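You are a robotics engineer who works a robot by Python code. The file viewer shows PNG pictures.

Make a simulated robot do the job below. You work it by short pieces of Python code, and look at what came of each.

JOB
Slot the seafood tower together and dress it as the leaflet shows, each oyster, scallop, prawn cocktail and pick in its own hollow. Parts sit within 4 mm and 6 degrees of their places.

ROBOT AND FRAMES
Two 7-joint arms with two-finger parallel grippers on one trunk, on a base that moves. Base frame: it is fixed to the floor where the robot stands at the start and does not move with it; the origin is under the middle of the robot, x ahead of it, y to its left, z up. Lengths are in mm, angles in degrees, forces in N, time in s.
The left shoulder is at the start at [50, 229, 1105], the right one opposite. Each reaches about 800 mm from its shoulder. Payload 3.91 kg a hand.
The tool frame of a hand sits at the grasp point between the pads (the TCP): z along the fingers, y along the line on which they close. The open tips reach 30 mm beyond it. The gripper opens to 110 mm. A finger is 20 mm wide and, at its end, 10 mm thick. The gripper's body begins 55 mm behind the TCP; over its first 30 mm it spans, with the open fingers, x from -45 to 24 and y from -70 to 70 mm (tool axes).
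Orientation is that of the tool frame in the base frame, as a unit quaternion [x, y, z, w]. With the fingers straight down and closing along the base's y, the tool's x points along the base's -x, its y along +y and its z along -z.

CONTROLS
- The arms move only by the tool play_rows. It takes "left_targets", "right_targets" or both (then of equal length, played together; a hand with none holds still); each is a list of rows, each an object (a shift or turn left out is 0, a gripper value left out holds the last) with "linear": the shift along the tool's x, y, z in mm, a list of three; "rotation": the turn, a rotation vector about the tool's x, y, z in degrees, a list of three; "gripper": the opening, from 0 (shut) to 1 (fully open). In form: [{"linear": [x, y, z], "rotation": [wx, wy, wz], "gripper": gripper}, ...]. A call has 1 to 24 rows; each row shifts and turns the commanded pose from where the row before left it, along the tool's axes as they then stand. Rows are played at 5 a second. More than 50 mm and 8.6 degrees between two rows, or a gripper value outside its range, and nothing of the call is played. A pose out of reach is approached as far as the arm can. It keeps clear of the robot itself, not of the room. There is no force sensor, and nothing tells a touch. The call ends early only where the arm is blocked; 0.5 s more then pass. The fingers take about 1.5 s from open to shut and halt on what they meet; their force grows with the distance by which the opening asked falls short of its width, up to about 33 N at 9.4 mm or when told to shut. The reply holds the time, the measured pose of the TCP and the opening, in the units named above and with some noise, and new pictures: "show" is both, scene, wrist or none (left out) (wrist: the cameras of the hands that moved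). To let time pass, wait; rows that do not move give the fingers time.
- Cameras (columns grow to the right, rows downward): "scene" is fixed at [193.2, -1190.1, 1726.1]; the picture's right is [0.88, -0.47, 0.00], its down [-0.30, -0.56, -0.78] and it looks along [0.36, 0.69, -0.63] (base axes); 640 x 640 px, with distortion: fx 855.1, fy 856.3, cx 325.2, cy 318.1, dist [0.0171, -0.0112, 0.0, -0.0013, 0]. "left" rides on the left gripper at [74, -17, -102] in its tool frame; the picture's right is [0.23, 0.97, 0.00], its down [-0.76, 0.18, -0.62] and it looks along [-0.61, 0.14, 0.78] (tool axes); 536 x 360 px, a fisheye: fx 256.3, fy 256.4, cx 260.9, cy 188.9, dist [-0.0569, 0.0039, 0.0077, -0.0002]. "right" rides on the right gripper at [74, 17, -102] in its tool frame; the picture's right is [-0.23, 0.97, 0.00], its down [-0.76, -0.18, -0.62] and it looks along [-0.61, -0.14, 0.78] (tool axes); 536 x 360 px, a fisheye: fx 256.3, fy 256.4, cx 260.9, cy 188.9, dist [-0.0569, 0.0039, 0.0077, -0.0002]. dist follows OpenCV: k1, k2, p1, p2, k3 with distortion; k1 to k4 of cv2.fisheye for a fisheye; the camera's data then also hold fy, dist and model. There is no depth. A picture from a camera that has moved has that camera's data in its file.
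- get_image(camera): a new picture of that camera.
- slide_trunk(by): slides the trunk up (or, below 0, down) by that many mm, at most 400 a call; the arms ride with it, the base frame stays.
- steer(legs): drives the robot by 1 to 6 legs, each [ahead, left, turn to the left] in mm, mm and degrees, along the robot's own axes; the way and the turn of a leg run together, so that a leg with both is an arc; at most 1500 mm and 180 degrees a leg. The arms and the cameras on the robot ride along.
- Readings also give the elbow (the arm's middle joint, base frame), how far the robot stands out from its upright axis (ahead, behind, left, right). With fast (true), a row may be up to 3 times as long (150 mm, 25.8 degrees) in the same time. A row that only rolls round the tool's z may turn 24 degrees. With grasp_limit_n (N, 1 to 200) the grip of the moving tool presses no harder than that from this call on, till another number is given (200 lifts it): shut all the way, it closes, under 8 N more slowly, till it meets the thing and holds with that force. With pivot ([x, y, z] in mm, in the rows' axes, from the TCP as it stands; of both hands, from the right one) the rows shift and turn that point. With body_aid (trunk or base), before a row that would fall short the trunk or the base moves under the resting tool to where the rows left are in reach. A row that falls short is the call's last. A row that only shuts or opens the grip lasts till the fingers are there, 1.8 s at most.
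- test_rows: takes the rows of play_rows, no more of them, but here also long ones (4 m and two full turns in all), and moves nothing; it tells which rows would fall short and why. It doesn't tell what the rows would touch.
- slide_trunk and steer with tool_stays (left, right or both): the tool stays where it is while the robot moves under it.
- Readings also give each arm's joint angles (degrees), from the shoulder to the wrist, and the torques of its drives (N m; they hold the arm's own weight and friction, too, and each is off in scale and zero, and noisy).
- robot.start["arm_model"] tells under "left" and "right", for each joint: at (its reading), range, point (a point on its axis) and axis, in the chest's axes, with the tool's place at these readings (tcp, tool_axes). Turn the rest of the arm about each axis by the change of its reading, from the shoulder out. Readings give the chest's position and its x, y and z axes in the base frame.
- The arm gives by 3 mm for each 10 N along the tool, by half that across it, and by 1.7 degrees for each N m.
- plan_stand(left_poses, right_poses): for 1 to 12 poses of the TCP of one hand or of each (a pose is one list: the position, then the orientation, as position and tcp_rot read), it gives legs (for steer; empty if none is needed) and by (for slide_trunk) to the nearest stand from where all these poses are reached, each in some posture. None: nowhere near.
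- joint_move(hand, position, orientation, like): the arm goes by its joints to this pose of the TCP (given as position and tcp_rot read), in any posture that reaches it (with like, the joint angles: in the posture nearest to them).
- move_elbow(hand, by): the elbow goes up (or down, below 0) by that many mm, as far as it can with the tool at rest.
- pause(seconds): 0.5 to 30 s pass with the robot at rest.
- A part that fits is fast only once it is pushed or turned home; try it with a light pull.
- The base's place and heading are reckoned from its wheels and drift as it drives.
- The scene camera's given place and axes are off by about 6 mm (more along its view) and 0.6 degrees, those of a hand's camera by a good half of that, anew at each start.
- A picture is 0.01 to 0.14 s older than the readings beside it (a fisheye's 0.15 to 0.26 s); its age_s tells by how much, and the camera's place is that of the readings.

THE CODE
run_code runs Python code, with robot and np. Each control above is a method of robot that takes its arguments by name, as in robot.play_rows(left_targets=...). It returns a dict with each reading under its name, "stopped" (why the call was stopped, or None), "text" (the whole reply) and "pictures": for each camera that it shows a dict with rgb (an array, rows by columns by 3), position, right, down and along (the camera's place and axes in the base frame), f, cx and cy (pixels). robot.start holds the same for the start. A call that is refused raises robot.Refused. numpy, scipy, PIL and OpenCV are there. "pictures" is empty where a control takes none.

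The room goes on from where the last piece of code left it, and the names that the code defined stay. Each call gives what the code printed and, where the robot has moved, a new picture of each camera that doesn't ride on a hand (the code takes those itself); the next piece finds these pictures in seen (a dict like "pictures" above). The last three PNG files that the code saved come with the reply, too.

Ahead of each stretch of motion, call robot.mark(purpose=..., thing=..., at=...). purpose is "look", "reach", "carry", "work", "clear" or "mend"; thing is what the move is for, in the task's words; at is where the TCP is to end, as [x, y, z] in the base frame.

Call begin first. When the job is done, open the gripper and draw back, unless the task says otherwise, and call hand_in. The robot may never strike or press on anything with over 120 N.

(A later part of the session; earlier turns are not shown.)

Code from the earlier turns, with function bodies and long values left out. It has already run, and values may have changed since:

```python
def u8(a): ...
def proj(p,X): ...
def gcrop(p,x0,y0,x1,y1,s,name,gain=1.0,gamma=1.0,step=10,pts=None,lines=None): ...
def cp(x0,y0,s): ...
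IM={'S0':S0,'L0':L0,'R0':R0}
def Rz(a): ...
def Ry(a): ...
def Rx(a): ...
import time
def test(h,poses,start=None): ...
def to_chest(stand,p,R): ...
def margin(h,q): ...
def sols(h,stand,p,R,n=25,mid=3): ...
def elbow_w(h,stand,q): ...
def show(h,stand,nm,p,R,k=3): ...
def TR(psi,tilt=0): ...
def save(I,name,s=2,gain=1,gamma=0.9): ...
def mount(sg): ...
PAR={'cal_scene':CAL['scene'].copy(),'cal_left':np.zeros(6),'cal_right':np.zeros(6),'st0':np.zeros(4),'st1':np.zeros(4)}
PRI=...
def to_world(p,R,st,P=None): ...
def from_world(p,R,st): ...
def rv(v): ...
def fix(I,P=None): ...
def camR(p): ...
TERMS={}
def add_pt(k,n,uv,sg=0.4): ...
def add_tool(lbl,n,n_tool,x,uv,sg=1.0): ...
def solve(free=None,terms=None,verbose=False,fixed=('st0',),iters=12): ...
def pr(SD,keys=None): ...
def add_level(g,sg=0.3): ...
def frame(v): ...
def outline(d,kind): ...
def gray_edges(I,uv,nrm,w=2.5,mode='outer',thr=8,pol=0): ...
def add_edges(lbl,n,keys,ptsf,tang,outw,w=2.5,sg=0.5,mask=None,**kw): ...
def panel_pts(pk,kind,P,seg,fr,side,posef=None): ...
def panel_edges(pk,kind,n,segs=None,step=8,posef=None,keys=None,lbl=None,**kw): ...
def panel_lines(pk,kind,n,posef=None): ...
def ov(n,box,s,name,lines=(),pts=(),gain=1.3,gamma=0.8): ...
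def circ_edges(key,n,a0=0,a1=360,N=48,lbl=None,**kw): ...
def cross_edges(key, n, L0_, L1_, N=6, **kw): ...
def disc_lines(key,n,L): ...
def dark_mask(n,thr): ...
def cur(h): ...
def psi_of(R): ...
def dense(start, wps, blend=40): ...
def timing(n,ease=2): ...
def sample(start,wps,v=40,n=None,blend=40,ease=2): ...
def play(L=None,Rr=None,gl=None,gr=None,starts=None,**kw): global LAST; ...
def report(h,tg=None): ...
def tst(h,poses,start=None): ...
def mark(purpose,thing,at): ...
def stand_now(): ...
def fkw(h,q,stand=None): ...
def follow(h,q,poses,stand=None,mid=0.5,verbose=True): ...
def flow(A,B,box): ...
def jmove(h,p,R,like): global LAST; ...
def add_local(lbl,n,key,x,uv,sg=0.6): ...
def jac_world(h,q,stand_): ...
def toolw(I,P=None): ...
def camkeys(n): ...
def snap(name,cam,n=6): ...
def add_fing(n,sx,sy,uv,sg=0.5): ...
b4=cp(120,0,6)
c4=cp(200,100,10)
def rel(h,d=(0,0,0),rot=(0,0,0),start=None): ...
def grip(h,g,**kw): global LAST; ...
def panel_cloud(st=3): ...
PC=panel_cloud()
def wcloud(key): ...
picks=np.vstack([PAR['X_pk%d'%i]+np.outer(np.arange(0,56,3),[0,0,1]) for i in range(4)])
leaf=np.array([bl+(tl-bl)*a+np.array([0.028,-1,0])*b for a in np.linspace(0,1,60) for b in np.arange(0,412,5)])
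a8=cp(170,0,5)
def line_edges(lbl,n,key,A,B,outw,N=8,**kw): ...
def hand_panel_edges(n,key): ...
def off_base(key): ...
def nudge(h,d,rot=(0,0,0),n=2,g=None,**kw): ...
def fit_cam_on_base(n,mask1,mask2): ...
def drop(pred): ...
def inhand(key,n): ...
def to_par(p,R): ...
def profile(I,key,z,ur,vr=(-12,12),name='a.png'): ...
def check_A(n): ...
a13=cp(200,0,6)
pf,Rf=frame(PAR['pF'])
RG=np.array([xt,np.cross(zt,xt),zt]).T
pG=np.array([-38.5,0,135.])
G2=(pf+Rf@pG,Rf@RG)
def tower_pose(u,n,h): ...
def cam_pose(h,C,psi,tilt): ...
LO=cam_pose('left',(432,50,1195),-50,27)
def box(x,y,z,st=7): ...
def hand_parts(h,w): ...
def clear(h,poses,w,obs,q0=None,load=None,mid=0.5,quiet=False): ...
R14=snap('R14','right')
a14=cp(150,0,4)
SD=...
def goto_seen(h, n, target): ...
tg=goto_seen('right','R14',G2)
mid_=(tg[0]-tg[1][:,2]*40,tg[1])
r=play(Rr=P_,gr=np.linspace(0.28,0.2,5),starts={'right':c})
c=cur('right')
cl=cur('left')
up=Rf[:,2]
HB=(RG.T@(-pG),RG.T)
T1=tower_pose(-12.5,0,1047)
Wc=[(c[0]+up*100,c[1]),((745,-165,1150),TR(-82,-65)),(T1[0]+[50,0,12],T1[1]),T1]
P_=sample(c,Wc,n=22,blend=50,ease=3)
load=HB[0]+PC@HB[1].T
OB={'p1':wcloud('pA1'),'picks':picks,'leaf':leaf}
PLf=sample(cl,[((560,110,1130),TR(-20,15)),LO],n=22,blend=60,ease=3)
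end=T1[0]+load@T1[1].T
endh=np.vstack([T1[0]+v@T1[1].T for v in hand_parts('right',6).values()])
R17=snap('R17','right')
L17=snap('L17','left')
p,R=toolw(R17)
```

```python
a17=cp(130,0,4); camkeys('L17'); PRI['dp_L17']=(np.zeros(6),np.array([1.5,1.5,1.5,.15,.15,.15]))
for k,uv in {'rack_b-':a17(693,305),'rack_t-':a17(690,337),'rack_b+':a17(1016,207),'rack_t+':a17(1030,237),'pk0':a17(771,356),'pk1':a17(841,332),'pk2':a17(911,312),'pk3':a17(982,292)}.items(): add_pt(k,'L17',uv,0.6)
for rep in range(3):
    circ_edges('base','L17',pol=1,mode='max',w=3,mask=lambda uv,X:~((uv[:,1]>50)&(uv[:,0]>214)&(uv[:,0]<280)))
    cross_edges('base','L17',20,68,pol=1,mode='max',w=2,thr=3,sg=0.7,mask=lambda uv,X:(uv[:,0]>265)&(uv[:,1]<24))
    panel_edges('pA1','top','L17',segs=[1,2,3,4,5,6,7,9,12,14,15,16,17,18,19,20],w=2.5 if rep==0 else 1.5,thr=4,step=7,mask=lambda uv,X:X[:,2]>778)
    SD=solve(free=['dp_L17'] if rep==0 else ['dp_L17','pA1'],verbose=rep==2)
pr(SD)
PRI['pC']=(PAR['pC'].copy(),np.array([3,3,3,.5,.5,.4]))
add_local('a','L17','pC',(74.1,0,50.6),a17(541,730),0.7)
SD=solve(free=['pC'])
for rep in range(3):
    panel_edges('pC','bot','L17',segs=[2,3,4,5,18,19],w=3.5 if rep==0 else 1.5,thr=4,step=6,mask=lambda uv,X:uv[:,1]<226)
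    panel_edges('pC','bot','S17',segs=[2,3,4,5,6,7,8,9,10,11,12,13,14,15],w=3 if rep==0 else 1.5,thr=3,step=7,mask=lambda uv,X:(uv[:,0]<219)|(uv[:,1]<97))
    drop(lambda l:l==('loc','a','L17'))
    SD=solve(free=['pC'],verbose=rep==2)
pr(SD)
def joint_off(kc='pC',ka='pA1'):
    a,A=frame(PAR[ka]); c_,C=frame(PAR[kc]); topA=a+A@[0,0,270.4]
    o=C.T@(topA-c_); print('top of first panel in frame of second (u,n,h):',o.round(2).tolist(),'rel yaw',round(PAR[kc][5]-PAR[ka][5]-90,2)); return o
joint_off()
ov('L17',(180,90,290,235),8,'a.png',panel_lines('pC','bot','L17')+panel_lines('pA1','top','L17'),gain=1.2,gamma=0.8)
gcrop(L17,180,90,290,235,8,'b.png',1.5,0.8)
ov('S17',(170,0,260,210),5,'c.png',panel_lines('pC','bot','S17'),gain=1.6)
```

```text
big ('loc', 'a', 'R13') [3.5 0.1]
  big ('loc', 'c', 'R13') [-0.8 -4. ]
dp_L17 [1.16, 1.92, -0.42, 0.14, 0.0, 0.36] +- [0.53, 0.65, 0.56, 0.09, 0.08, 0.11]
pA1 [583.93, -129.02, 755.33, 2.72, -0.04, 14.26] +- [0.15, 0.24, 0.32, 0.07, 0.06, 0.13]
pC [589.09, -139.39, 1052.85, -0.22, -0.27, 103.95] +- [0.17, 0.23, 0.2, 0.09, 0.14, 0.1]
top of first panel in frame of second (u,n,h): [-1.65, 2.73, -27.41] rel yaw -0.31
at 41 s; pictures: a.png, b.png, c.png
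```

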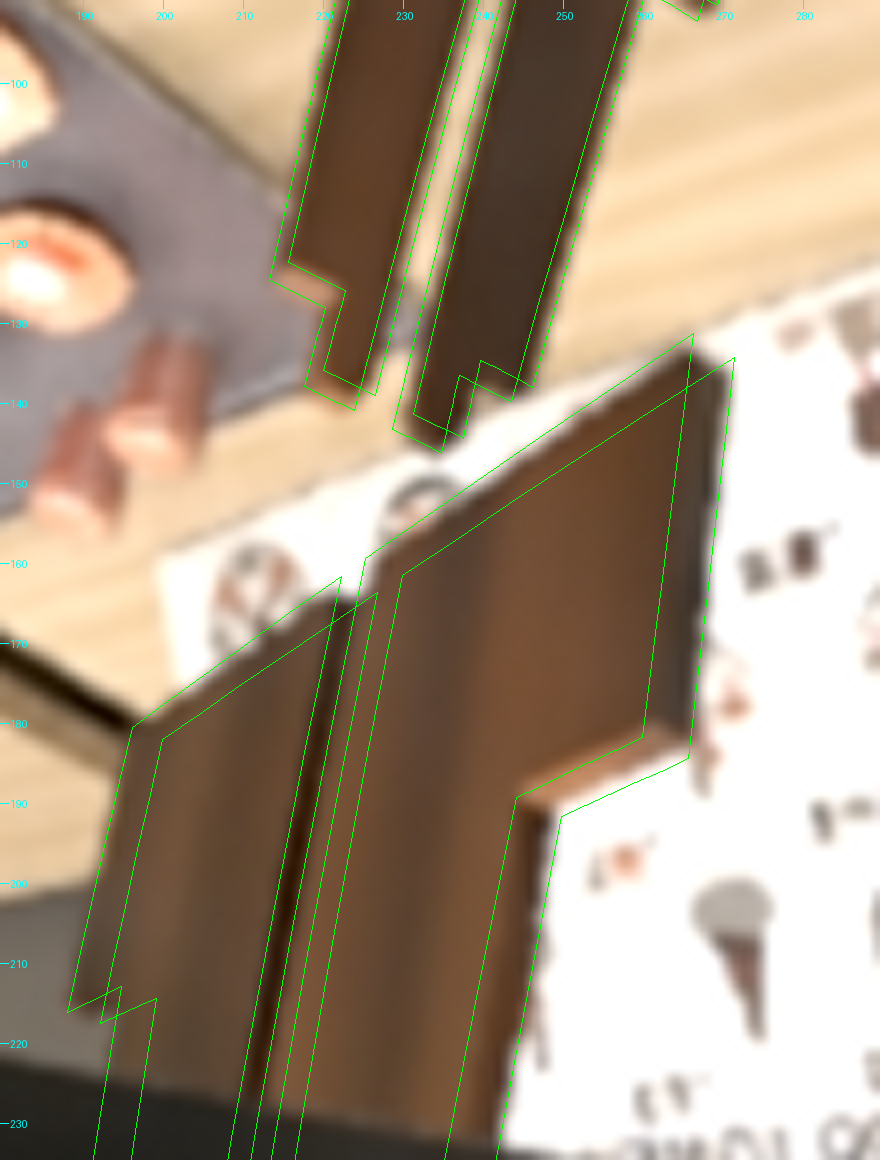

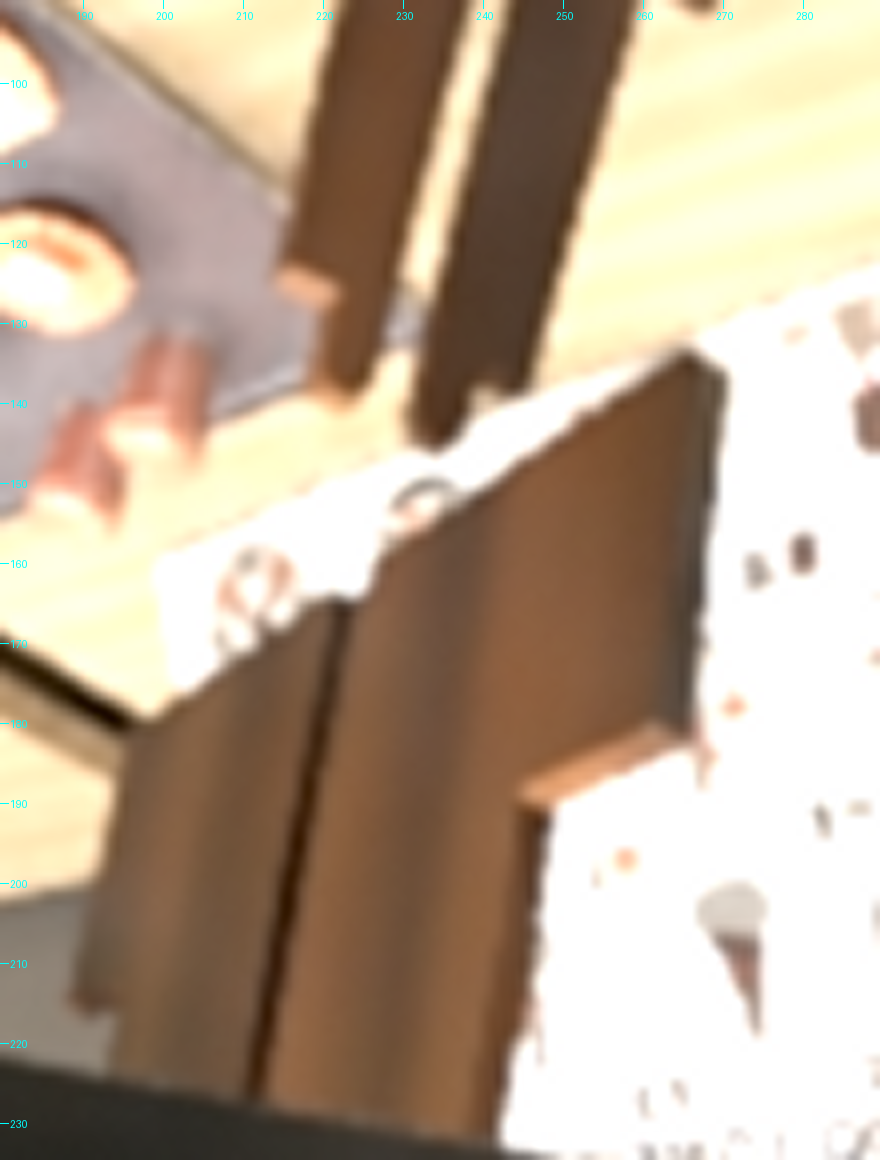

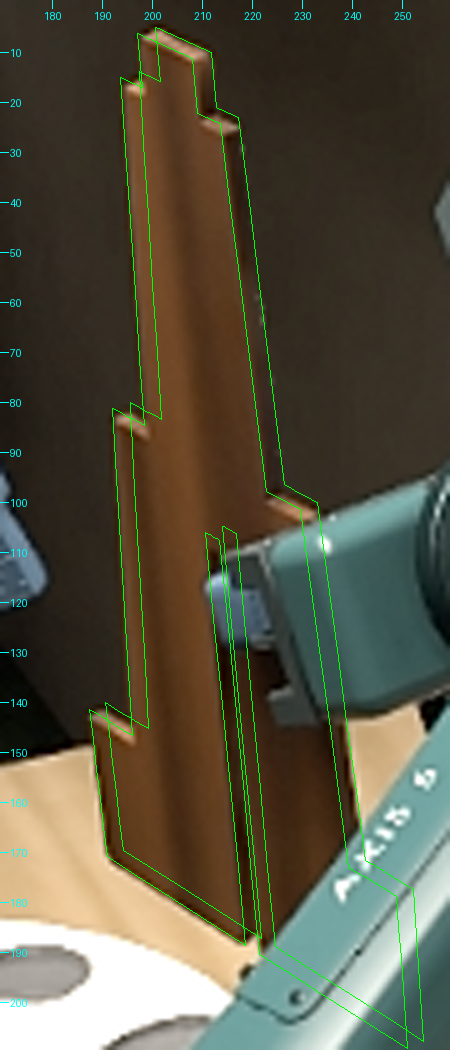

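```python
drop(lambda l:l[0]=='loc' and l[2] in('R8','R13','R14','R4'))
def add_plocal(lbl,n,key,fn,uv,sg=0.4):
    uv=np.array(uv,float)
    def f(P):
        p,R=frame(P[key]); return (proj(fix(IM[n],P),p+R@np.array(fn(P['pdim'])))[0]-uv)/sg
    TERMS[('loc',lbl,n)]=(camkeys(n)+[key,'pdim'],f)
SH1=lambda s:(lambda d:(s*(d[0]+d[2])/2,0,d[1])); SH2=lambda s:(lambda d:(s*(d[3]+d[5])/2,0,d[4])); SH3=lambda s:(lambda d:(s*(d[6]+d[8])/2,0,d[7])); TOP=lambda u:(lambda d:(u,0,d[9]))
s17=cp(170,0,5); b17=cp(180,90,8)
add_plocal('a','S17','pC',SH1(1),s17(116,727)); add_plocal('b','S17','pC',SH2(1),s17(131,425)); add_plocal('c','S17','pC',SH2(-1),s17(293,507)); add_plocal('d','S17','pC',SH3(-1),s17(221,123)); add_plocal('e','S17','pC',TOP(0),s17(174,45)); add_plocal('f','S17','pC',SH3(1),s17(135,87))
add_plocal('a','L17','pC',SH1(1),b17(603,765)); add_plocal('b','L17','pA1',SH3(-1),b17(309,286)); add_plocal('c','L17','pA1',TOP(-8.3),b17(339,396),0.6)
add_plocal('a','R13','pA1',SH1(1),a13(307,186),0.3); add_plocal('b','R13','pA1',SH2(1),a13(357,346),0.3); add_plocal('c','R13','pA1',TOP(-8.3),a13(493,873),0.3)
add_plocal('a','R8','pA',SH1(1),a8(390,160),0.3); add_plocal('b','R8','pA',SH2(1),a8(403,360),0.3); add_plocal('c','R8','pA',SH3(1),a8(420,826),0.5)
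add_plocal('a','R14','pF',SH2(-1),a14(429,416)); add_plocal('b','R14','pF',SH1(-1),a14(546,823))
for l_,k_,f_,uv in (('t1','pF',TOP(0),b4(282,1008)),('t2','pF',SH3(1),b4(258,822)),('t3','pB',TOP(8.3),c4(523,368)),('t4','pB',TOP(-8.3),c4(588,596)),('t5','pB',SH3(1),c4(497,140)),('t6','pB',SH2(1),b4(777,373)),('t7','pF',SH2(1),b4(405,476)),('t8','pB',SH1(1),b4(769,194)),('t9','pF',SH1(1),b4(477,277))): add_plocal(l_,'R4',k_,f_,uv)
t0=time.time(); SD=solve(verbose=True,iters=6); print(time.time()-t0)
pr(SD,['pdim','pA1','pC','base','bigp','smlp','cal_left','cal_right','cal_scene','st1','dq_right','dq_left','dp_L17','X_rack_b-'])
o=joint_off()
```

```text
big ('edge', 'pB', 'L1') 2.3
  big ('edge', 'base', 'L1') 1.9
  big ('edge', 'e1', 'R8') [2.8 2.6 2.8 2.8]
  big ('edge', 'e4', 'R8') [2.  2.6 2.7 2.7]
  big ('loc', 'b', 'S17') [ 3.2 -0.4]
  big ('loc', 'f', 'S17') [3.3 0.4]
  big ('loc', 'a', 'R13') [ 2.8 -0.1]
3.915808916091919
pdim [74.45, 48.63, 52.22, 43.39, 153.74, 28.32, 21.6, 253.88, 12.55, 269.52, 5.76, 3.67, 133.52] +- [0.18, 0.29, 0.17, 0.18, 0.42, 0.18, 0.18, 0.52, 0.19, 0.53, 0.12, 0.08, 3.0]
pA1 [583.53, -129.15, 756.83, 2.68, -0.01, 14.19] +- [0.36, 0.37, 0.75, 0.12, 0.07, 0.14]
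pC [588.18, -139.44, 1052.95, 0.3, 0.12, 103.92] +- [0.48, 0.66, 0.7, 0.13, 0.16, 0.16]
base [582.69, -129.47, 770.04, 104.89, 14.25, 3.47] +- [0.41, 0.44, 0.73, 0.19, 0.13, 0.07]
bigp [582.42, 259.21, 770.31, 146.53, -2.58, 3.52] +- [0.75, 0.85, 0.91, 0.35, 0.19, 0.09]
smlp [850.32, 196.98, 769.8, 94.42, -2.5, 3.64] +- [0.89, 0.86, 0.95, 0.37, 0.57, 0.17]
cal_left [1.11, -0.6, 0.31, -0.18, -0.0, -0.06] +- [0.5, 0.48, 0.65, 0.15, 0.16, 0.12]
cal_right [0.5, -1.42, 1.95, 0.02, 0.16, 0.12] +- [0.37, 0.29, 0.6, 0.07, 0.1, 0.1]
cal_scene [2.45, -6.54, -2.61, -0.41, 0.29, 0.63] +- [1.94, 1.85, 1.87, 0.06, 0.08, 0.08]
st1 [2.54, 1.92, -0.12, -0.23] +- [0.72, 0.93, 0.42, 0.1]
dq_right [-0.12, 0.09, -0.05, -0.08, 0.04, -0.01, 0.13] +- [0.09, 0.07, 0.08, 0.09, 0.06, 0.08, 0.12]
dq_left [-0.12, -0.02, -0.02, 0.08, 0.07, -0.01, 0.04] +- [0.09, 0.1, 0.11, 0.12, 0.12, 0.12, 0.13]
dp_L17 [-0.2, 1.68, -1.49, -0.0, -0.05, 0.35] +- [0.82, 0.88, 0.76, 0.12, 0.1, 0.11]
X_rack_b- [742.14, -133.31, 746.98] +- [0.89, 0.82, 1.15]
top of first panel in frame of second (u,n,h): [-1.5, 1.89, -26.03] rel yaw -0.27
at 41 s; pictures: none, as the robot has not moved
```

```python
Rb=Rz(PAR['base'][4]+90)
d=Rb@np.array([-1.5,2.2,-22])
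nudge('right',d,(0,0,0.3),n=3)
def fit_C(nL,nS,guess,prev='L17',fitA=False,segsL=(2,3,4,5,6,7,14,15,16,17,18,19),mS=None,mL=None):
    snap(nL,'left'); snap(nS,'scene'); camkeys(nL); PAR['dp_'+nL]=PAR['dp_'+prev].copy()+np.r_[to_world(*IM[prev]['tool'],1)[0]-to_world(*IM[nL]['tool'],1)[0],0,0,0]
    PRI['dp_'+nL]=(PAR['dp_'+nL].copy(),np.array([1,1,1,.1,.1,.1]))
    for k,uv in {'rack_b-':a17(693,305),'rack_t+':a17(1030,237),'pk0':a17(771,356),'pk3':a17(982,292)}.items():
        x,y=uv.round().astype(int); add_pt(k,nL,proj(fix(L17),PAR['X_'+k])[0]+flow(L17,IM[nL],(x-12,y-12,x+12,y+12)),0.2)
    x=proj(fix(L17),PAR['base'][:3]+[-20,-100,0])[0]
    circ_edges('base',nL,pol=1,mode='max',w=2,mask=lambda uv,X:(uv[:,0]<212)|(uv[:,0]>296))
    solve(free=['dp_'+nL])
    k='pC'+nL; PAR[k]=np.array(guess,float); PRI[k]=(PAR[k].copy(),np.array([2,2,2,.25,.25,.3]))
    for rep in range(3):
        panel_edges(k,'bot',nL,segs=segsL,w=2.5 if rep==0 else 1.5,thr=4,step=6,mask=mL or (lambda uv,X:uv[:,1]<226))
        panel_edges(k,'bot',nS,segs=[2,3,4,5,6,7,8,9,10,11,12,13,14,15],w=2.5 if rep==0 else 1.5,thr=3,step=7,mask=mS)
        SD=solve(free=[k],verbose=rep==2)
    pr(SD); return k
kC=fit_C('L18','S18',PAR['pC']+np.r_[d,0,0,0.3],mS=lambda uv,X:((uv[:,0]<212)&(uv[:,1]<195))|(uv[:,1]<108))
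o=joint_off(kC)
ov('L18',(180,90,290,235),8,'a.png',panel_lines(kC,'bot','L18')+panel_lines('pA1','top','L18'),gain=1.2,gamma=0.8)
gcrop(IM['L18'],200,110,260,170,14,'b.png',1.5,0.8)
ov('S18',(170,0,260,230),5,'c.png',panel_lines(kC,'bot','S18'),gain=1.6)
```

```text
right t=42.1 at [ 596.6 -176.7 1160.2] ypr [-75.3, 64.98, 0.17] read-cam [-0.8 -0.9  1.2] w=5.5 err [ 1.   3.4 -1.4] [0.03, -0.13, 0.14]
    q [139.2, 97.7, -106.0, 97.4, -23.5, 103.4, -59.2] tau [3.27, -8.26, 3.52, -0.08, 1.23, -0.66, 0.06] elbow [388.5, -388.3, 1078.3] chest z 1098.8
pCL18 [586.17, -140.8, 1031.21, 0.0, -0.01, 104.61] +- [0.15, 0.21, 0.19, 0.07, 0.11, 0.08]
top of first panel in frame of second (u,n,h): [-0.72, -0.24, -4.27] rel yaw 0.43
at 42 s; pictures: scene, a.png, b.png, c.png
```

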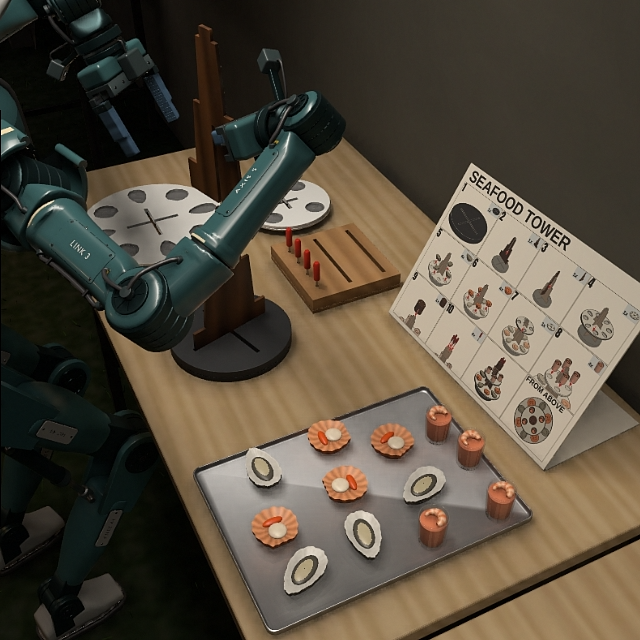

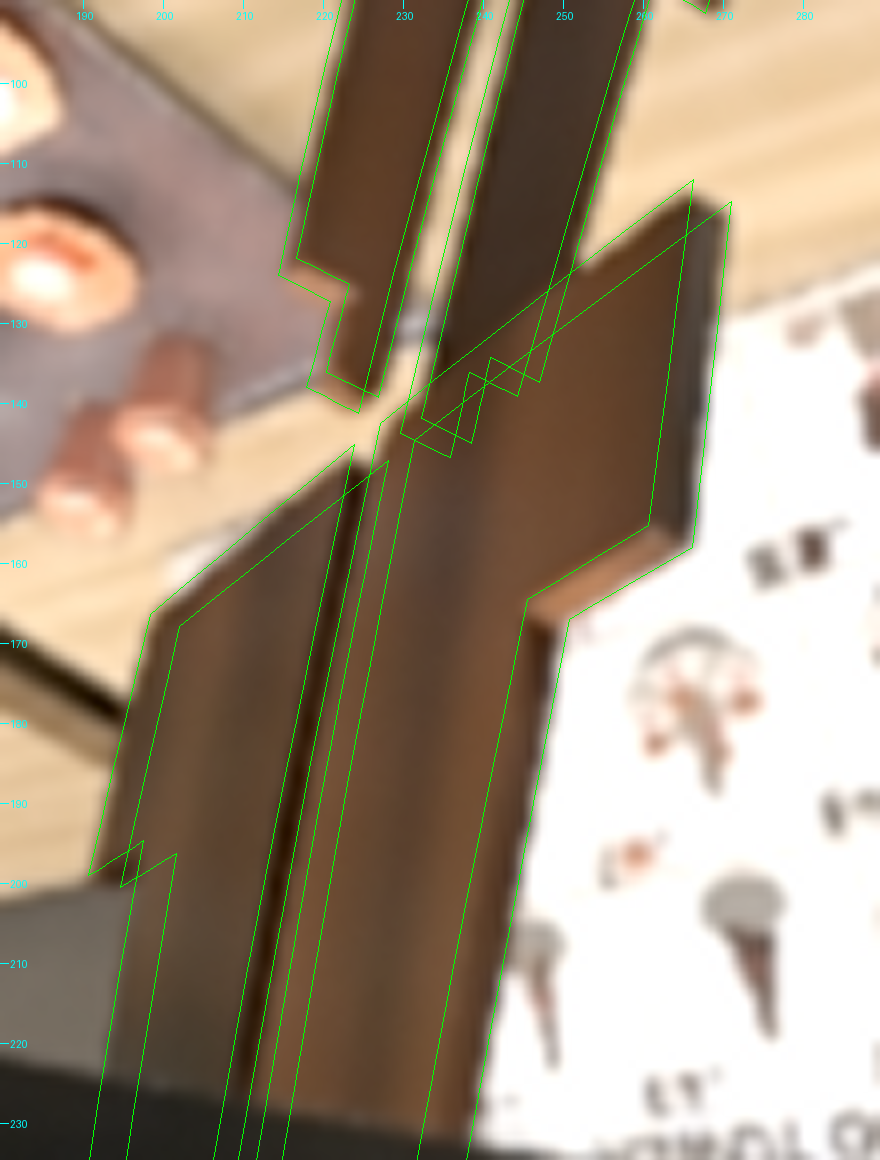

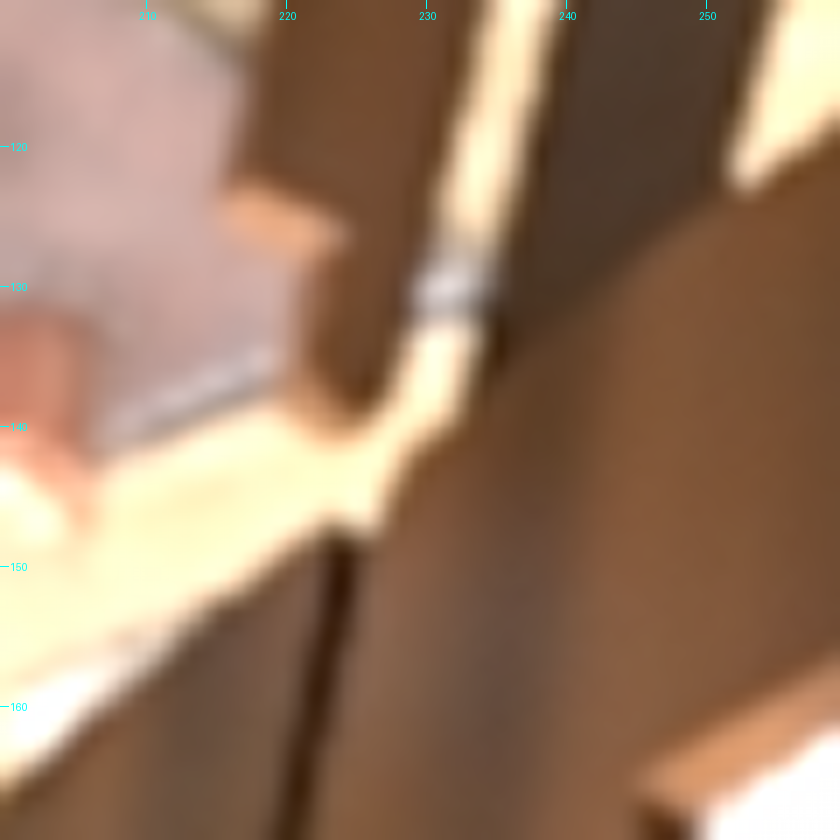

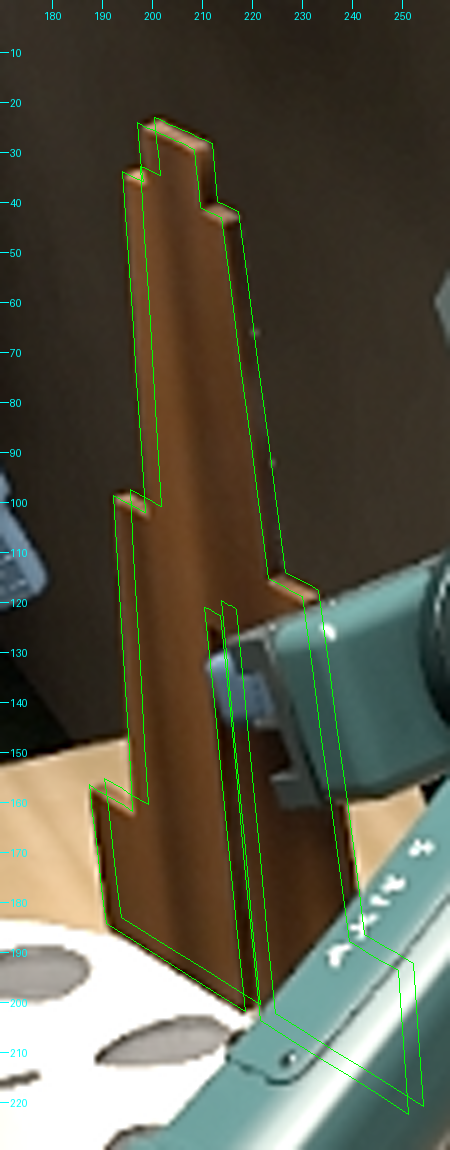

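```python
c=cur('right')
d1=Rb@np.array([-0.6,-0.2,-17])
r=play(Rr=sample(c,[rel('right',d1,(0,0,-0.15),c)],n=4,ease=0),starts={'right':c})
kC2=fit_C('L19','S19',PAR[kC]+np.r_[d1,0,0,-0.15],mS=lambda uv,X:((uv[:,0]<212)&(uv[:,1]<205))|(uv[:,1]<120),segsL=(2,3,4,5,6,7,14,15,16,17,18),mL=lambda uv,X:(uv[:,1]<226)&~((uv[:,0]<256)&(uv[:,1]<140)))
o=joint_off(kC2)
gcrop(IM['L19'],180,80,290,215,8,'b.png',1.5,0.8)
```

```text
right t=43.4 at [ 596.  -178.7 1143.1] ypr [-75.55, 64.97, -0.19] read-cam [-0.9  1.9  1.6] w=5.5 err [-0.9 -1.5 -0.1] [-0.05, 0.14, 0.22]
    q [143.6, 99.8, -112.0, 98.9, -25.4, 103.1, -60.6] tau [3.27, -7.96, 3.82, 0.29, 1.31, -0.78, 0.06] elbow [386.3, -388.7, 1068.1] chest z 1100.4
pCL19 [586.03, -140.82, 1012.65, 0.26, 0.0, 104.53] +- [0.18, 0.22, 0.21, 0.07, 0.11, 0.09]
top of first panel in frame of second (u,n,h): [-0.74, -0.32, 14.29] rel yaw 0.34
at 43 s; pictures: scene, b.png
```

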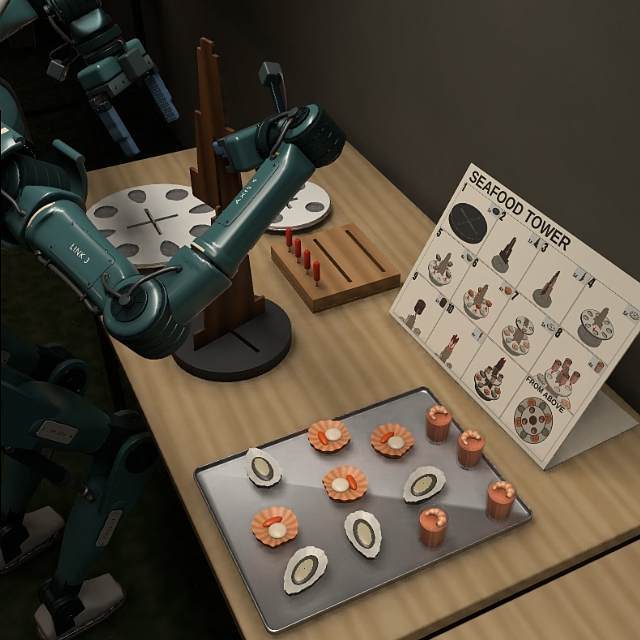

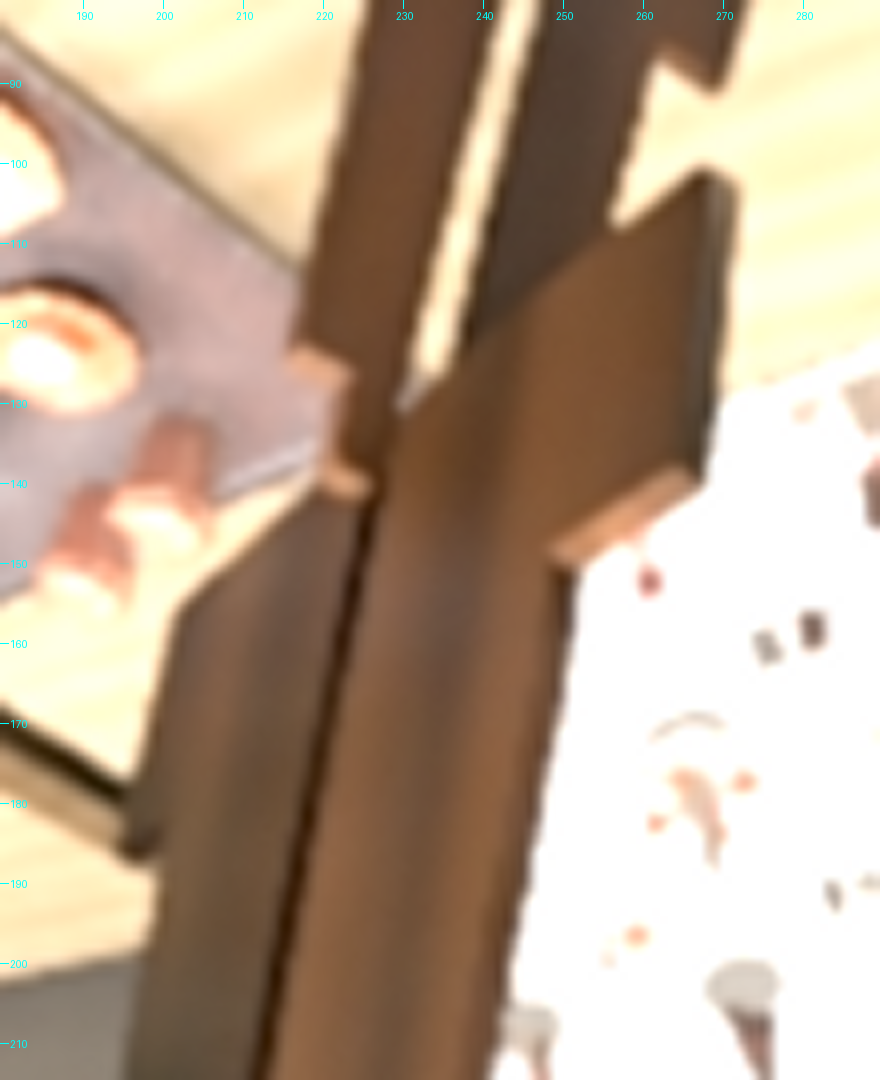

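```python
def hand_for(h,key_now,target,c=None):
    c=cur(h) if c is None else c; a,A=frame(PAR[key_now]) if isinstance(key_now,str) else key_now
    D=target[1]@A.T; return (target[0]+D@(c[0]-a),D@c[1])
a1_,A1_=frame(PAR['pA1'])
def along_A(s): return (a1_+A1_@np.array([0,0,s]),A1_@Rz(90))
c=cur('right')
Wd=[hand_for('right',kC2,along_A(225),c),hand_for('right',kC2,along_A(143),c)]
P_=sample(c,Wd,n=9,blend=10,ease=1); print(tst('right',P_))
r=play(Rr=P_,starts={'right':c})
kC3=fit_C('L20','S20',to_par(*along_A(143)),mS=lambda uv,X:(uv[:,1]<165)&(uv[:,0]<222),segsL=(2,3,4,5,6,7,8,9,10,11,12,13,14),mL=lambda uv,X:(uv[:,1]<222)&((uv[:,0]>256)|(uv[:,1]>150)))
o=joint_off(kC3); a,A=frame(PAR[kC3]); print('bottom of second in frame of first',A1_.T@(a-a1_))
ov('L20',(190,30,310,240),6,'a.png',panel_lines(kC3,'bot','L20')+panel_lines('pA1','top','L20'),gain=1.3,gamma=0.8)
gcrop(IM['L20'],190,30,310,240,6,'b.png',1.7,0.8)
ov('S20',(170,100,280,360),4,'c.png',panel_lines(kC3,'bot','S20')+panel_lines('pA1','top','S20'),gain=1.6)
```

```text
every row is in reach
right t=45.6 at [ 596.  -179.9 1029.1] ypr [-75.26, 67.85, 0.77] read-cam [-0.2  1.6  0.5] w=5.5 err [ 0.2 -0.3  1. ] [0.21, -0.05, -0.24]
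    q [136.2, 109.1, -122.6, 102.9, -31.9, 97.8, -77.7] tau [2.78, -7.8, 4.08, 0.76, 1.56, -0.19, 0.09] elbow [349.5, -389.0, 1031.0] chest z 1098.9
pCL20 [585.08, -135.81, 900.14, -0.02, -2.89, 104.22] +- [0.38, 0.48, 0.4, 0.09, 0.15, 0.19]
top of first panel in frame of second (u,n,h): [0.58, -0.11, 126.93] rel yaw 0.04
bottom of second in frame of first [ -0.1  -0.1 143.5]
at 46 s; pictures: scene, a.png, b.png, c.png
```

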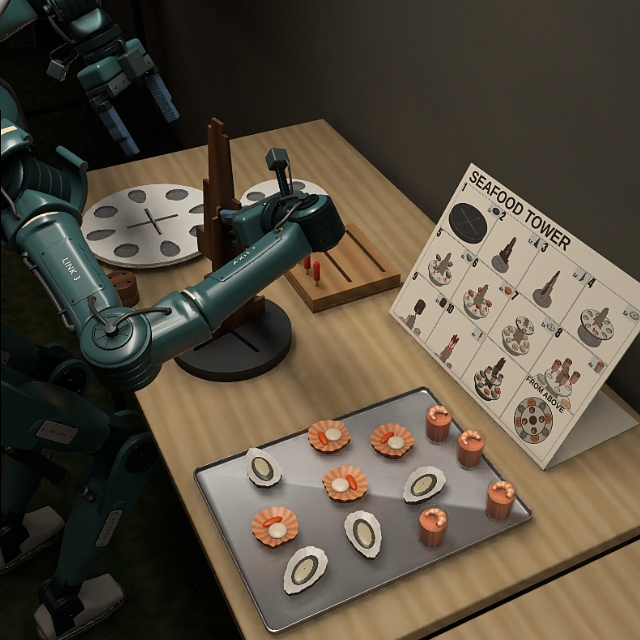

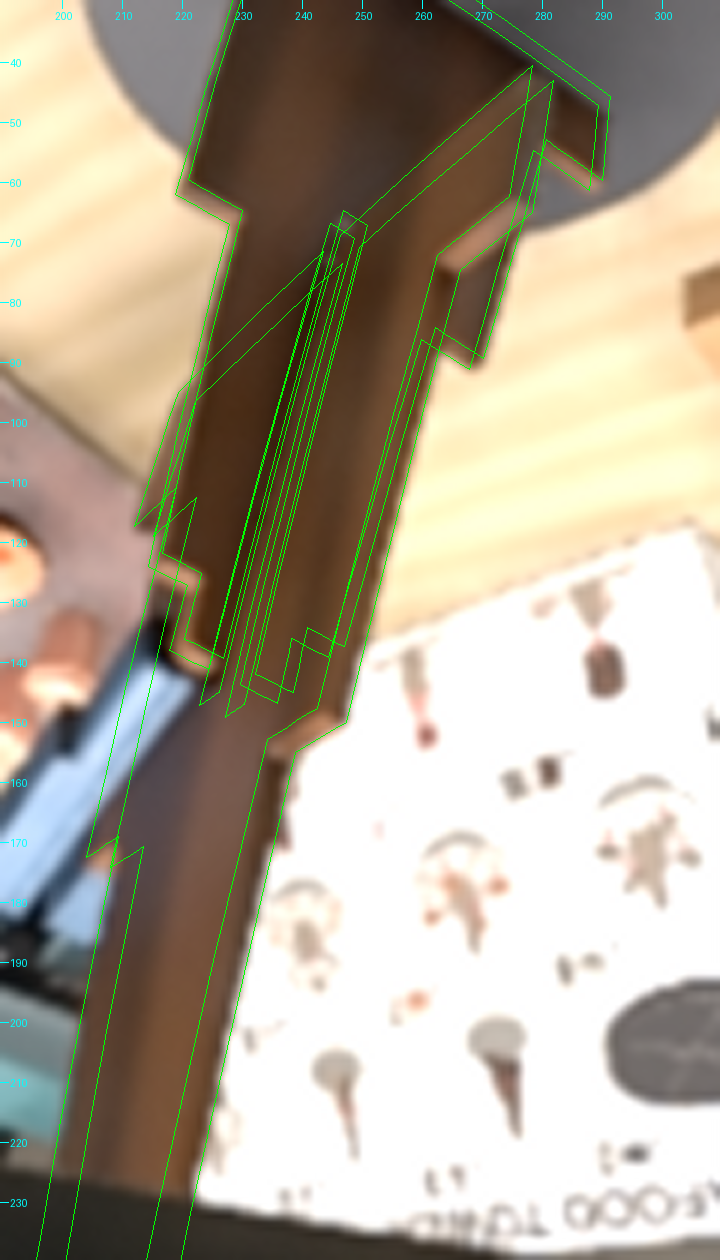

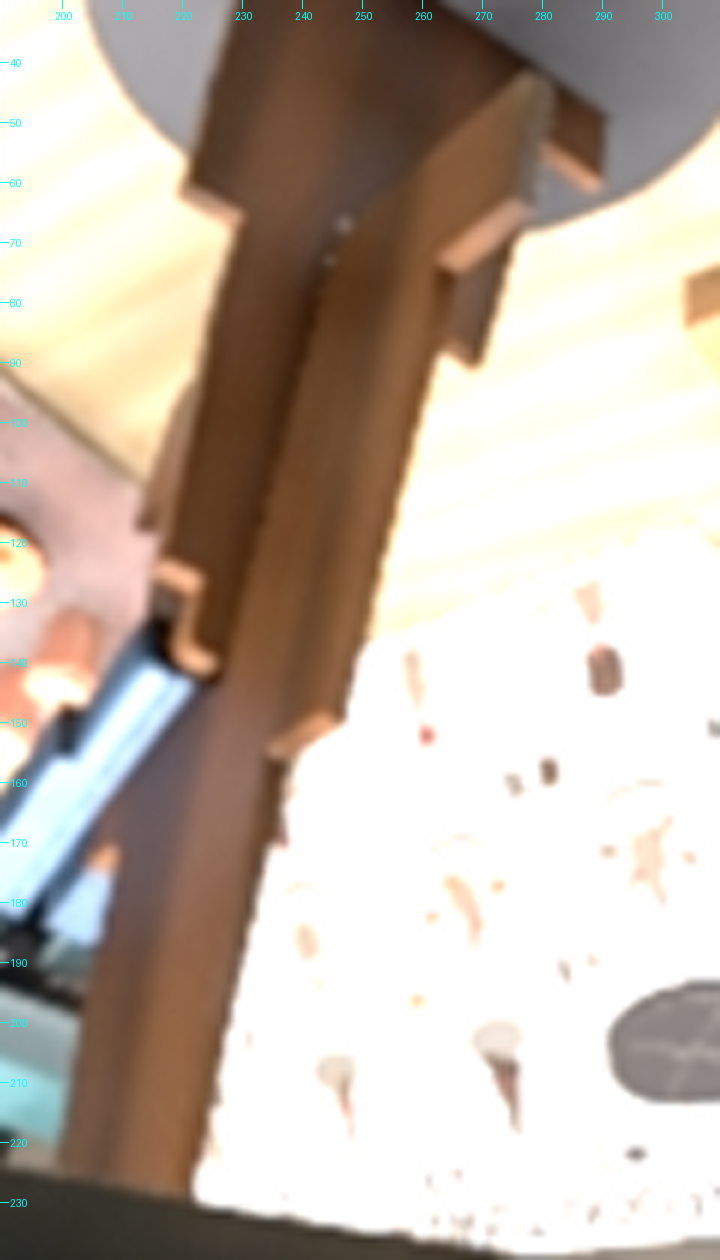

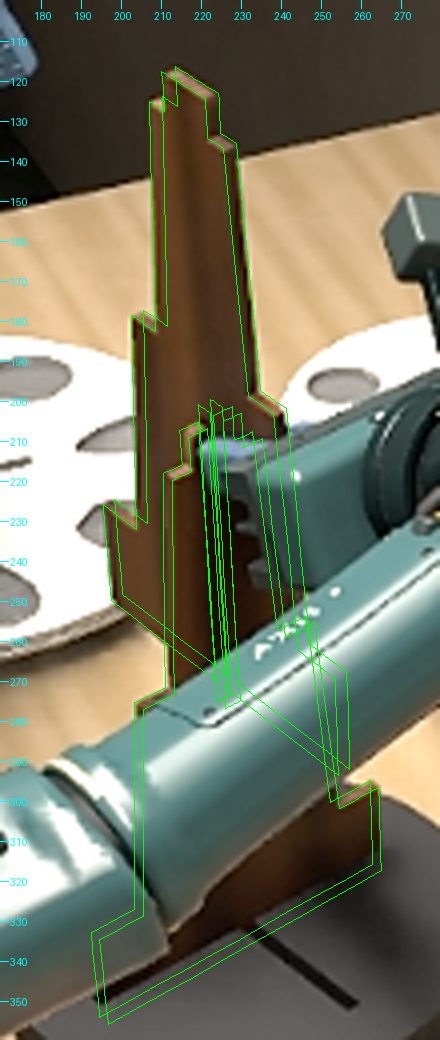

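```python
c=cur('right')
P_=sample(c,[hand_for('right',kC3,along_A(116),c)],n=4,ease=0)
r=play(Rr=P_,starts={'right':c})
kC4=fit_C('L21','S21',to_par(*along_A(116)),mS=lambda uv,X:(uv[:,1]<182)&(uv[:,0]<225),segsL=(3,4,5,6,7,8,9,10,11,12,13,14),mL=lambda uv,X:(uv[:,1]<222)&((uv[:,0]>262)|(uv[:,1]>150)))
o=joint_off(kC4); a,A=frame(PAR[kC4]); print('bottom of second in frame of first',A1_.T@(a-a1_))
ov('L21',(190,10,310,240),4,'a.png',panel_lines(kC4,'bot','L21')+panel_lines('pA1','top','L21'),gain=1.3,gamma=0.8)
```

```text
right t=46.8 at [ 596.1 -178.  1003.4] ypr [-75.55, 67.78, 0.5] read-cam [-1.   1.3  0.4] w=5.5 err [0.5 0.1 1.5] [0.11, 0.12, -0.01]
    q [132.4, 109.3, -124.7, 103.0, -32.9, 95.4, -83.0] tau [2.56, -6.95, 4.0, 0.81, 1.51, -0.2, 0.06] elbow [342.6, -388.6, 1036.0] chest z 1101.5
pCL21 [585.96, -133.58, 874.14, -0.23, -2.93, 104.24] +- [0.5, 0.53, 0.44, 0.11, 0.16, 0.18]
top of first panel in frame of second (u,n,h): [0.05, 0.71, 153.0] rel yaw 0.06
bottom of second in frame of first [  1.3   0.6 117.4]
at 47 s; pictures: scene, a.png
```

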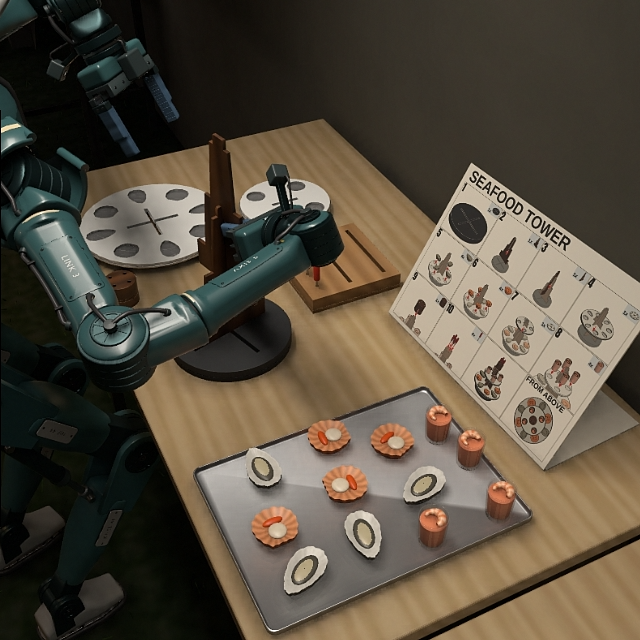

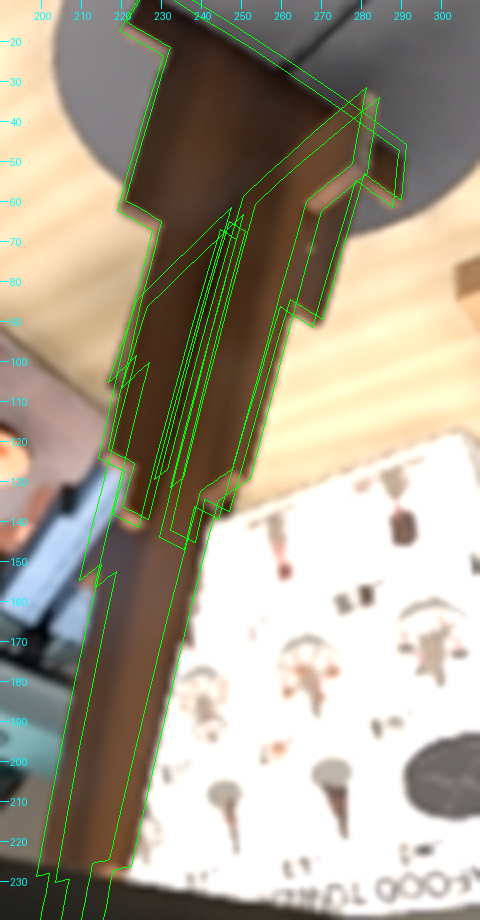

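```python
B_=PAR['base']
def upright(s,tilt=0): 
    R=Rz(B_[4])@Rx(tilt); return (np.array([B_[0]+0.3,B_[1]+0.1,756.8])+R@np.array([0,0,s]),R@Rz(90))
now=(along_A(117.3)[0]+A1_@[0.5,0.3,0],Rz(104.24)@Ry(-2.85))
c=cur('right')
Wd=[hand_for('right',now,upright(100,2.3),c),hand_for('right',now,upright(80,1.2),c),hand_for('right',now,upright(58,0),c),hand_for('right',now,upright(21,0),c)]
P_=sample(c,Wd,n=10,blend=8,ease=1); print(tst('right',P_))
r=play(Rr=P_,starts={'right':c})
kC5=fit_C('L22','S22',to_par(*upright(21)),mS=lambda uv,X:(uv[:,1]<232)&(uv[:,0]<235),segsL=(3,4,5,6,7,8,9,10,11,12,13,14),mL=lambda uv,X:(uv[:,1]<222)&((uv[:,0]>272)|(uv[:,1]>140)))
off_base(kC5)
PAR['pAu']=np.array([583.2,-129.3,756.8,0,0,14.25])
ov('L22',(200,0,310,180),6,'a.png',panel_lines(kC5,'bot','L22')+panel_lines('pAu','top','L22')+disc_lines('base','L22',76),gain=1.3,gamma=0.8)
gcrop(IM['L22'],240,0,310,70,14,'b.png',1.8,0.8)
ov('S22',(170,170,300,380),5,'c.png',panel_lines(kC5,'bot','S22'),gain=1.6)
```

```text
every row is in reach
right t=49.1 at [ 591.3 -165.7  907.8] ypr [-75.73, 64.76, 0.37] read-cam [0.8 0.1 2.6] w=5.5 err [-0.9  1.3 -1.4] [-0.18, 0.0, -0.07]
    q [112.6, 104.5, -127.6, 103.0, -33.3, 82.1, -101.9] tau [3.1, -4.2, 4.04, 1.43, 1.44, 0.51, 0.1] elbow [348.5, -397.6, 1069.5] chest z 1101.0
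pCL22 [584.8, -127.55, 776.41, -0.45, 0.02, 104.25] +- [0.56, 0.61, 0.47, 0.12, 0.18, 0.25]
pCL22 offset along/across/up [2.52, 1.34, 6.36] yaw 90.0 tilts [-0.45, 0.02]
at 49 s; pictures: scene, a.png, b.png, c.png
```

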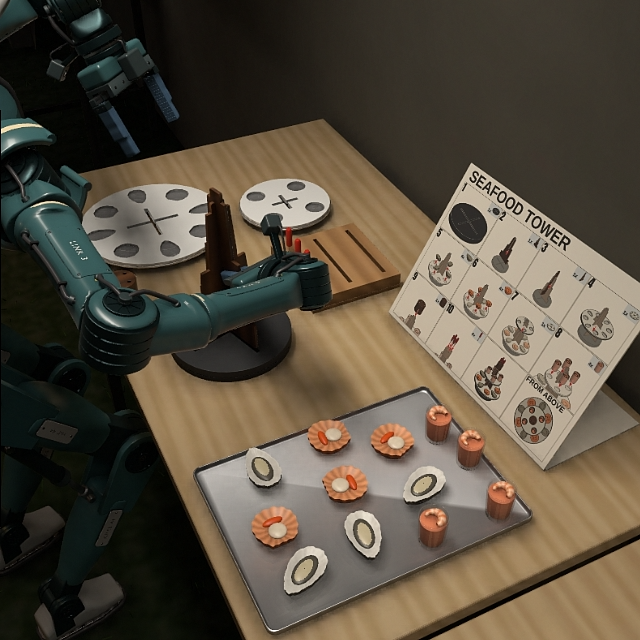

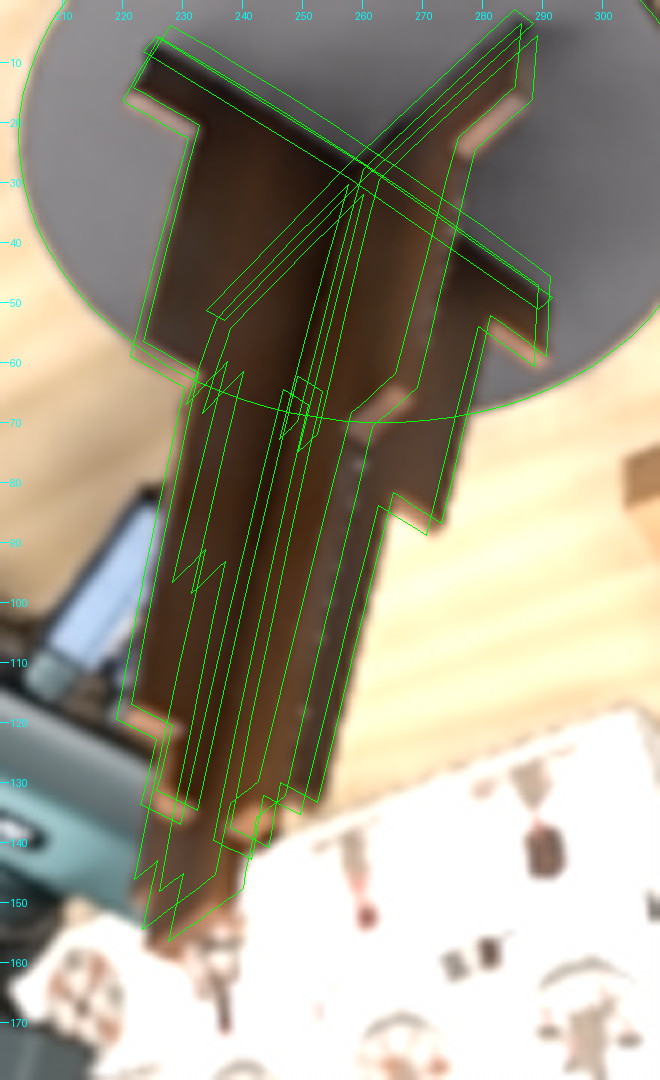

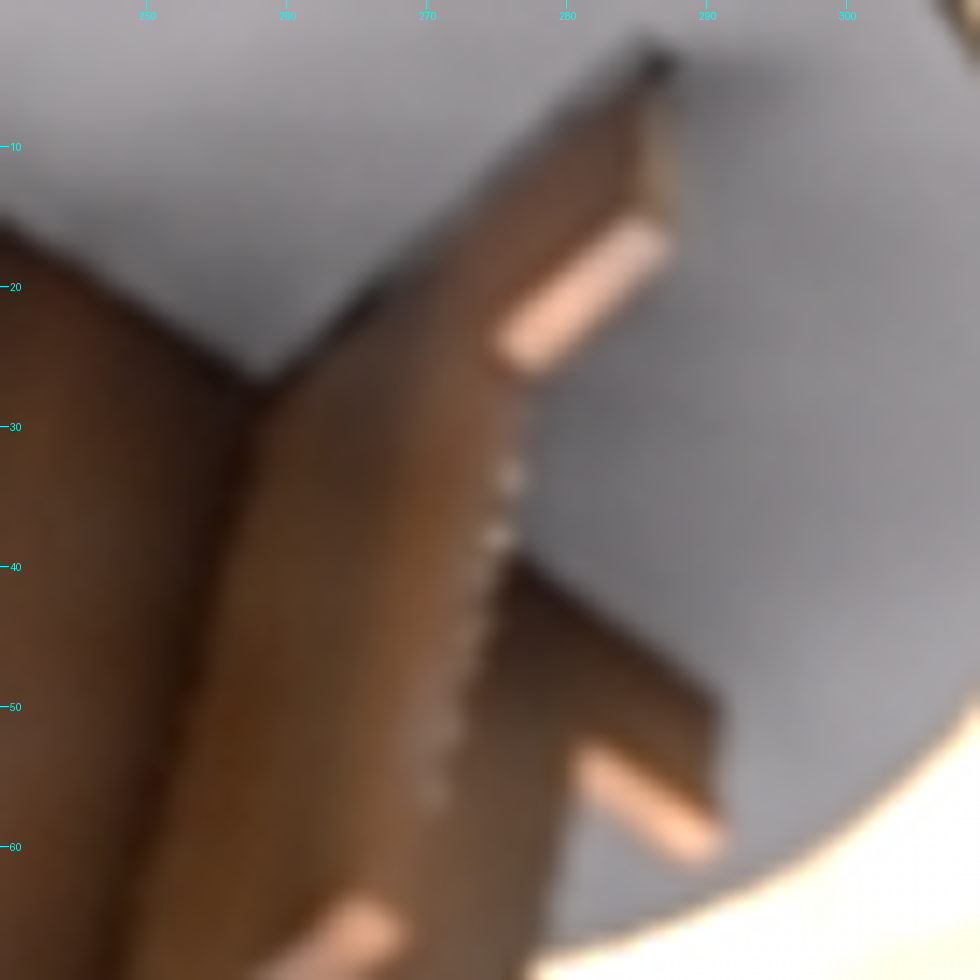

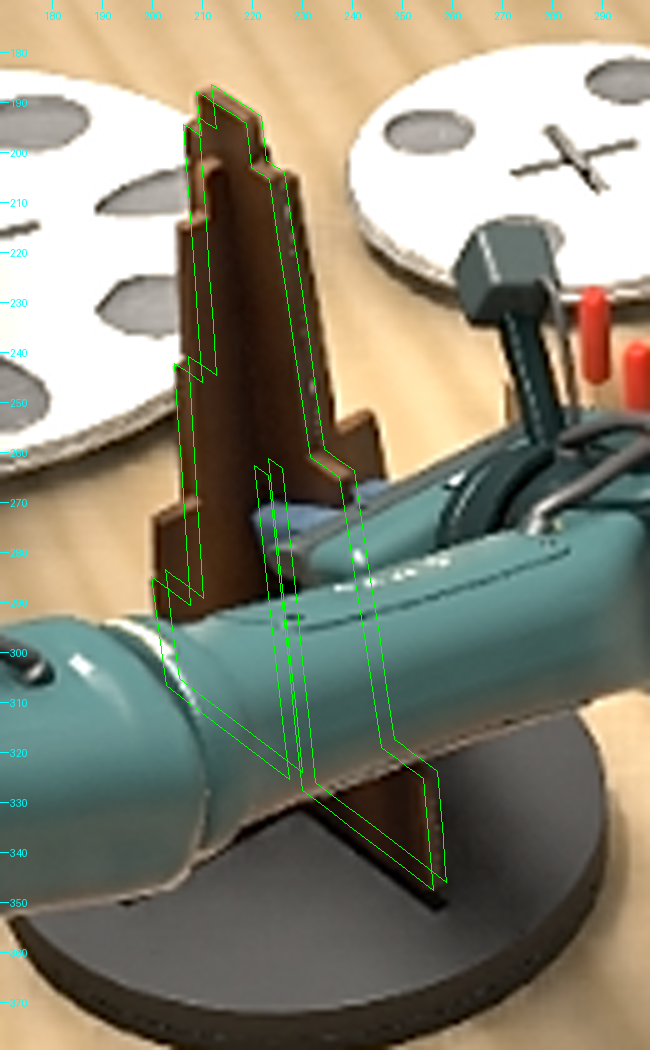

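```python
drop(lambda l:kC5 in TERMS[l][0])
a22=cp(200,0,6); b22=cp(240,0,14); s22=cp(170,170,5)
add_plocal('a','L22',kC5,SH1(1),b22(586,290),0.25); add_plocal('b','L22',kC5,SH2(1),a22(383,410),0.3); add_plocal('c','L22',kC5,SH3(1),a22(252,820),0.4)
add_plocal('a','S22',kC5,TOP(0),s22(229,103),0.3); add_plocal('b','S22',kC5,SH3(-1),s22(268,168),0.3)
PRI[kC5]=(to_par(*upright(20)),np.array([2,2,2,.3,.3,.2]))
solve(free=[kC5])
for rep in range(2):
    panel_edges(kC5,'bot','S22',segs=[18,9,10,11,12],w=1.5,thr=3,step=5,mask=lambda uv,X:(uv[:,1]<203)|(uv[:,1]>327))
    SD=solve(free=[kC5],verbose=rep)
pr(SD); off_base(kC5)
ov('S22',(220,310,275,365),14,'a.png',panel_lines(kC5,'bot','S22')+disc_lines('base','S22',76),gain=2.2)
gcrop(IM['S22'],220,310,275,365,14,'b.png',2.5,0.8)
ov('L22',(240,0,310,70),12,'c.png',panel_lines(kC5,'bot','L22')+disc_lines('base','L22',76),gain=1.8,gamma=0.8)
```

```text
big ('loc', 'a', 'L22') [ 0.  -3.6]
  big ('loc', 'b', 'L22') [-2.3 -3.8]
  big ('loc', 'c', 'L22') [-0.2 -5.8]
pCL22 [583.21, -127.97, 777.65, -0.22, -0.17, 104.02] +- [0.32, 0.5, 0.34, 0.1, 0.14, 0.18]
pCL22 offset along/across/up [0.87, 1.32, 7.61] yaw 89.77 tilts [-0.22, -0.17]
at 49 s; pictures: a.png, b.png, c.png
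```

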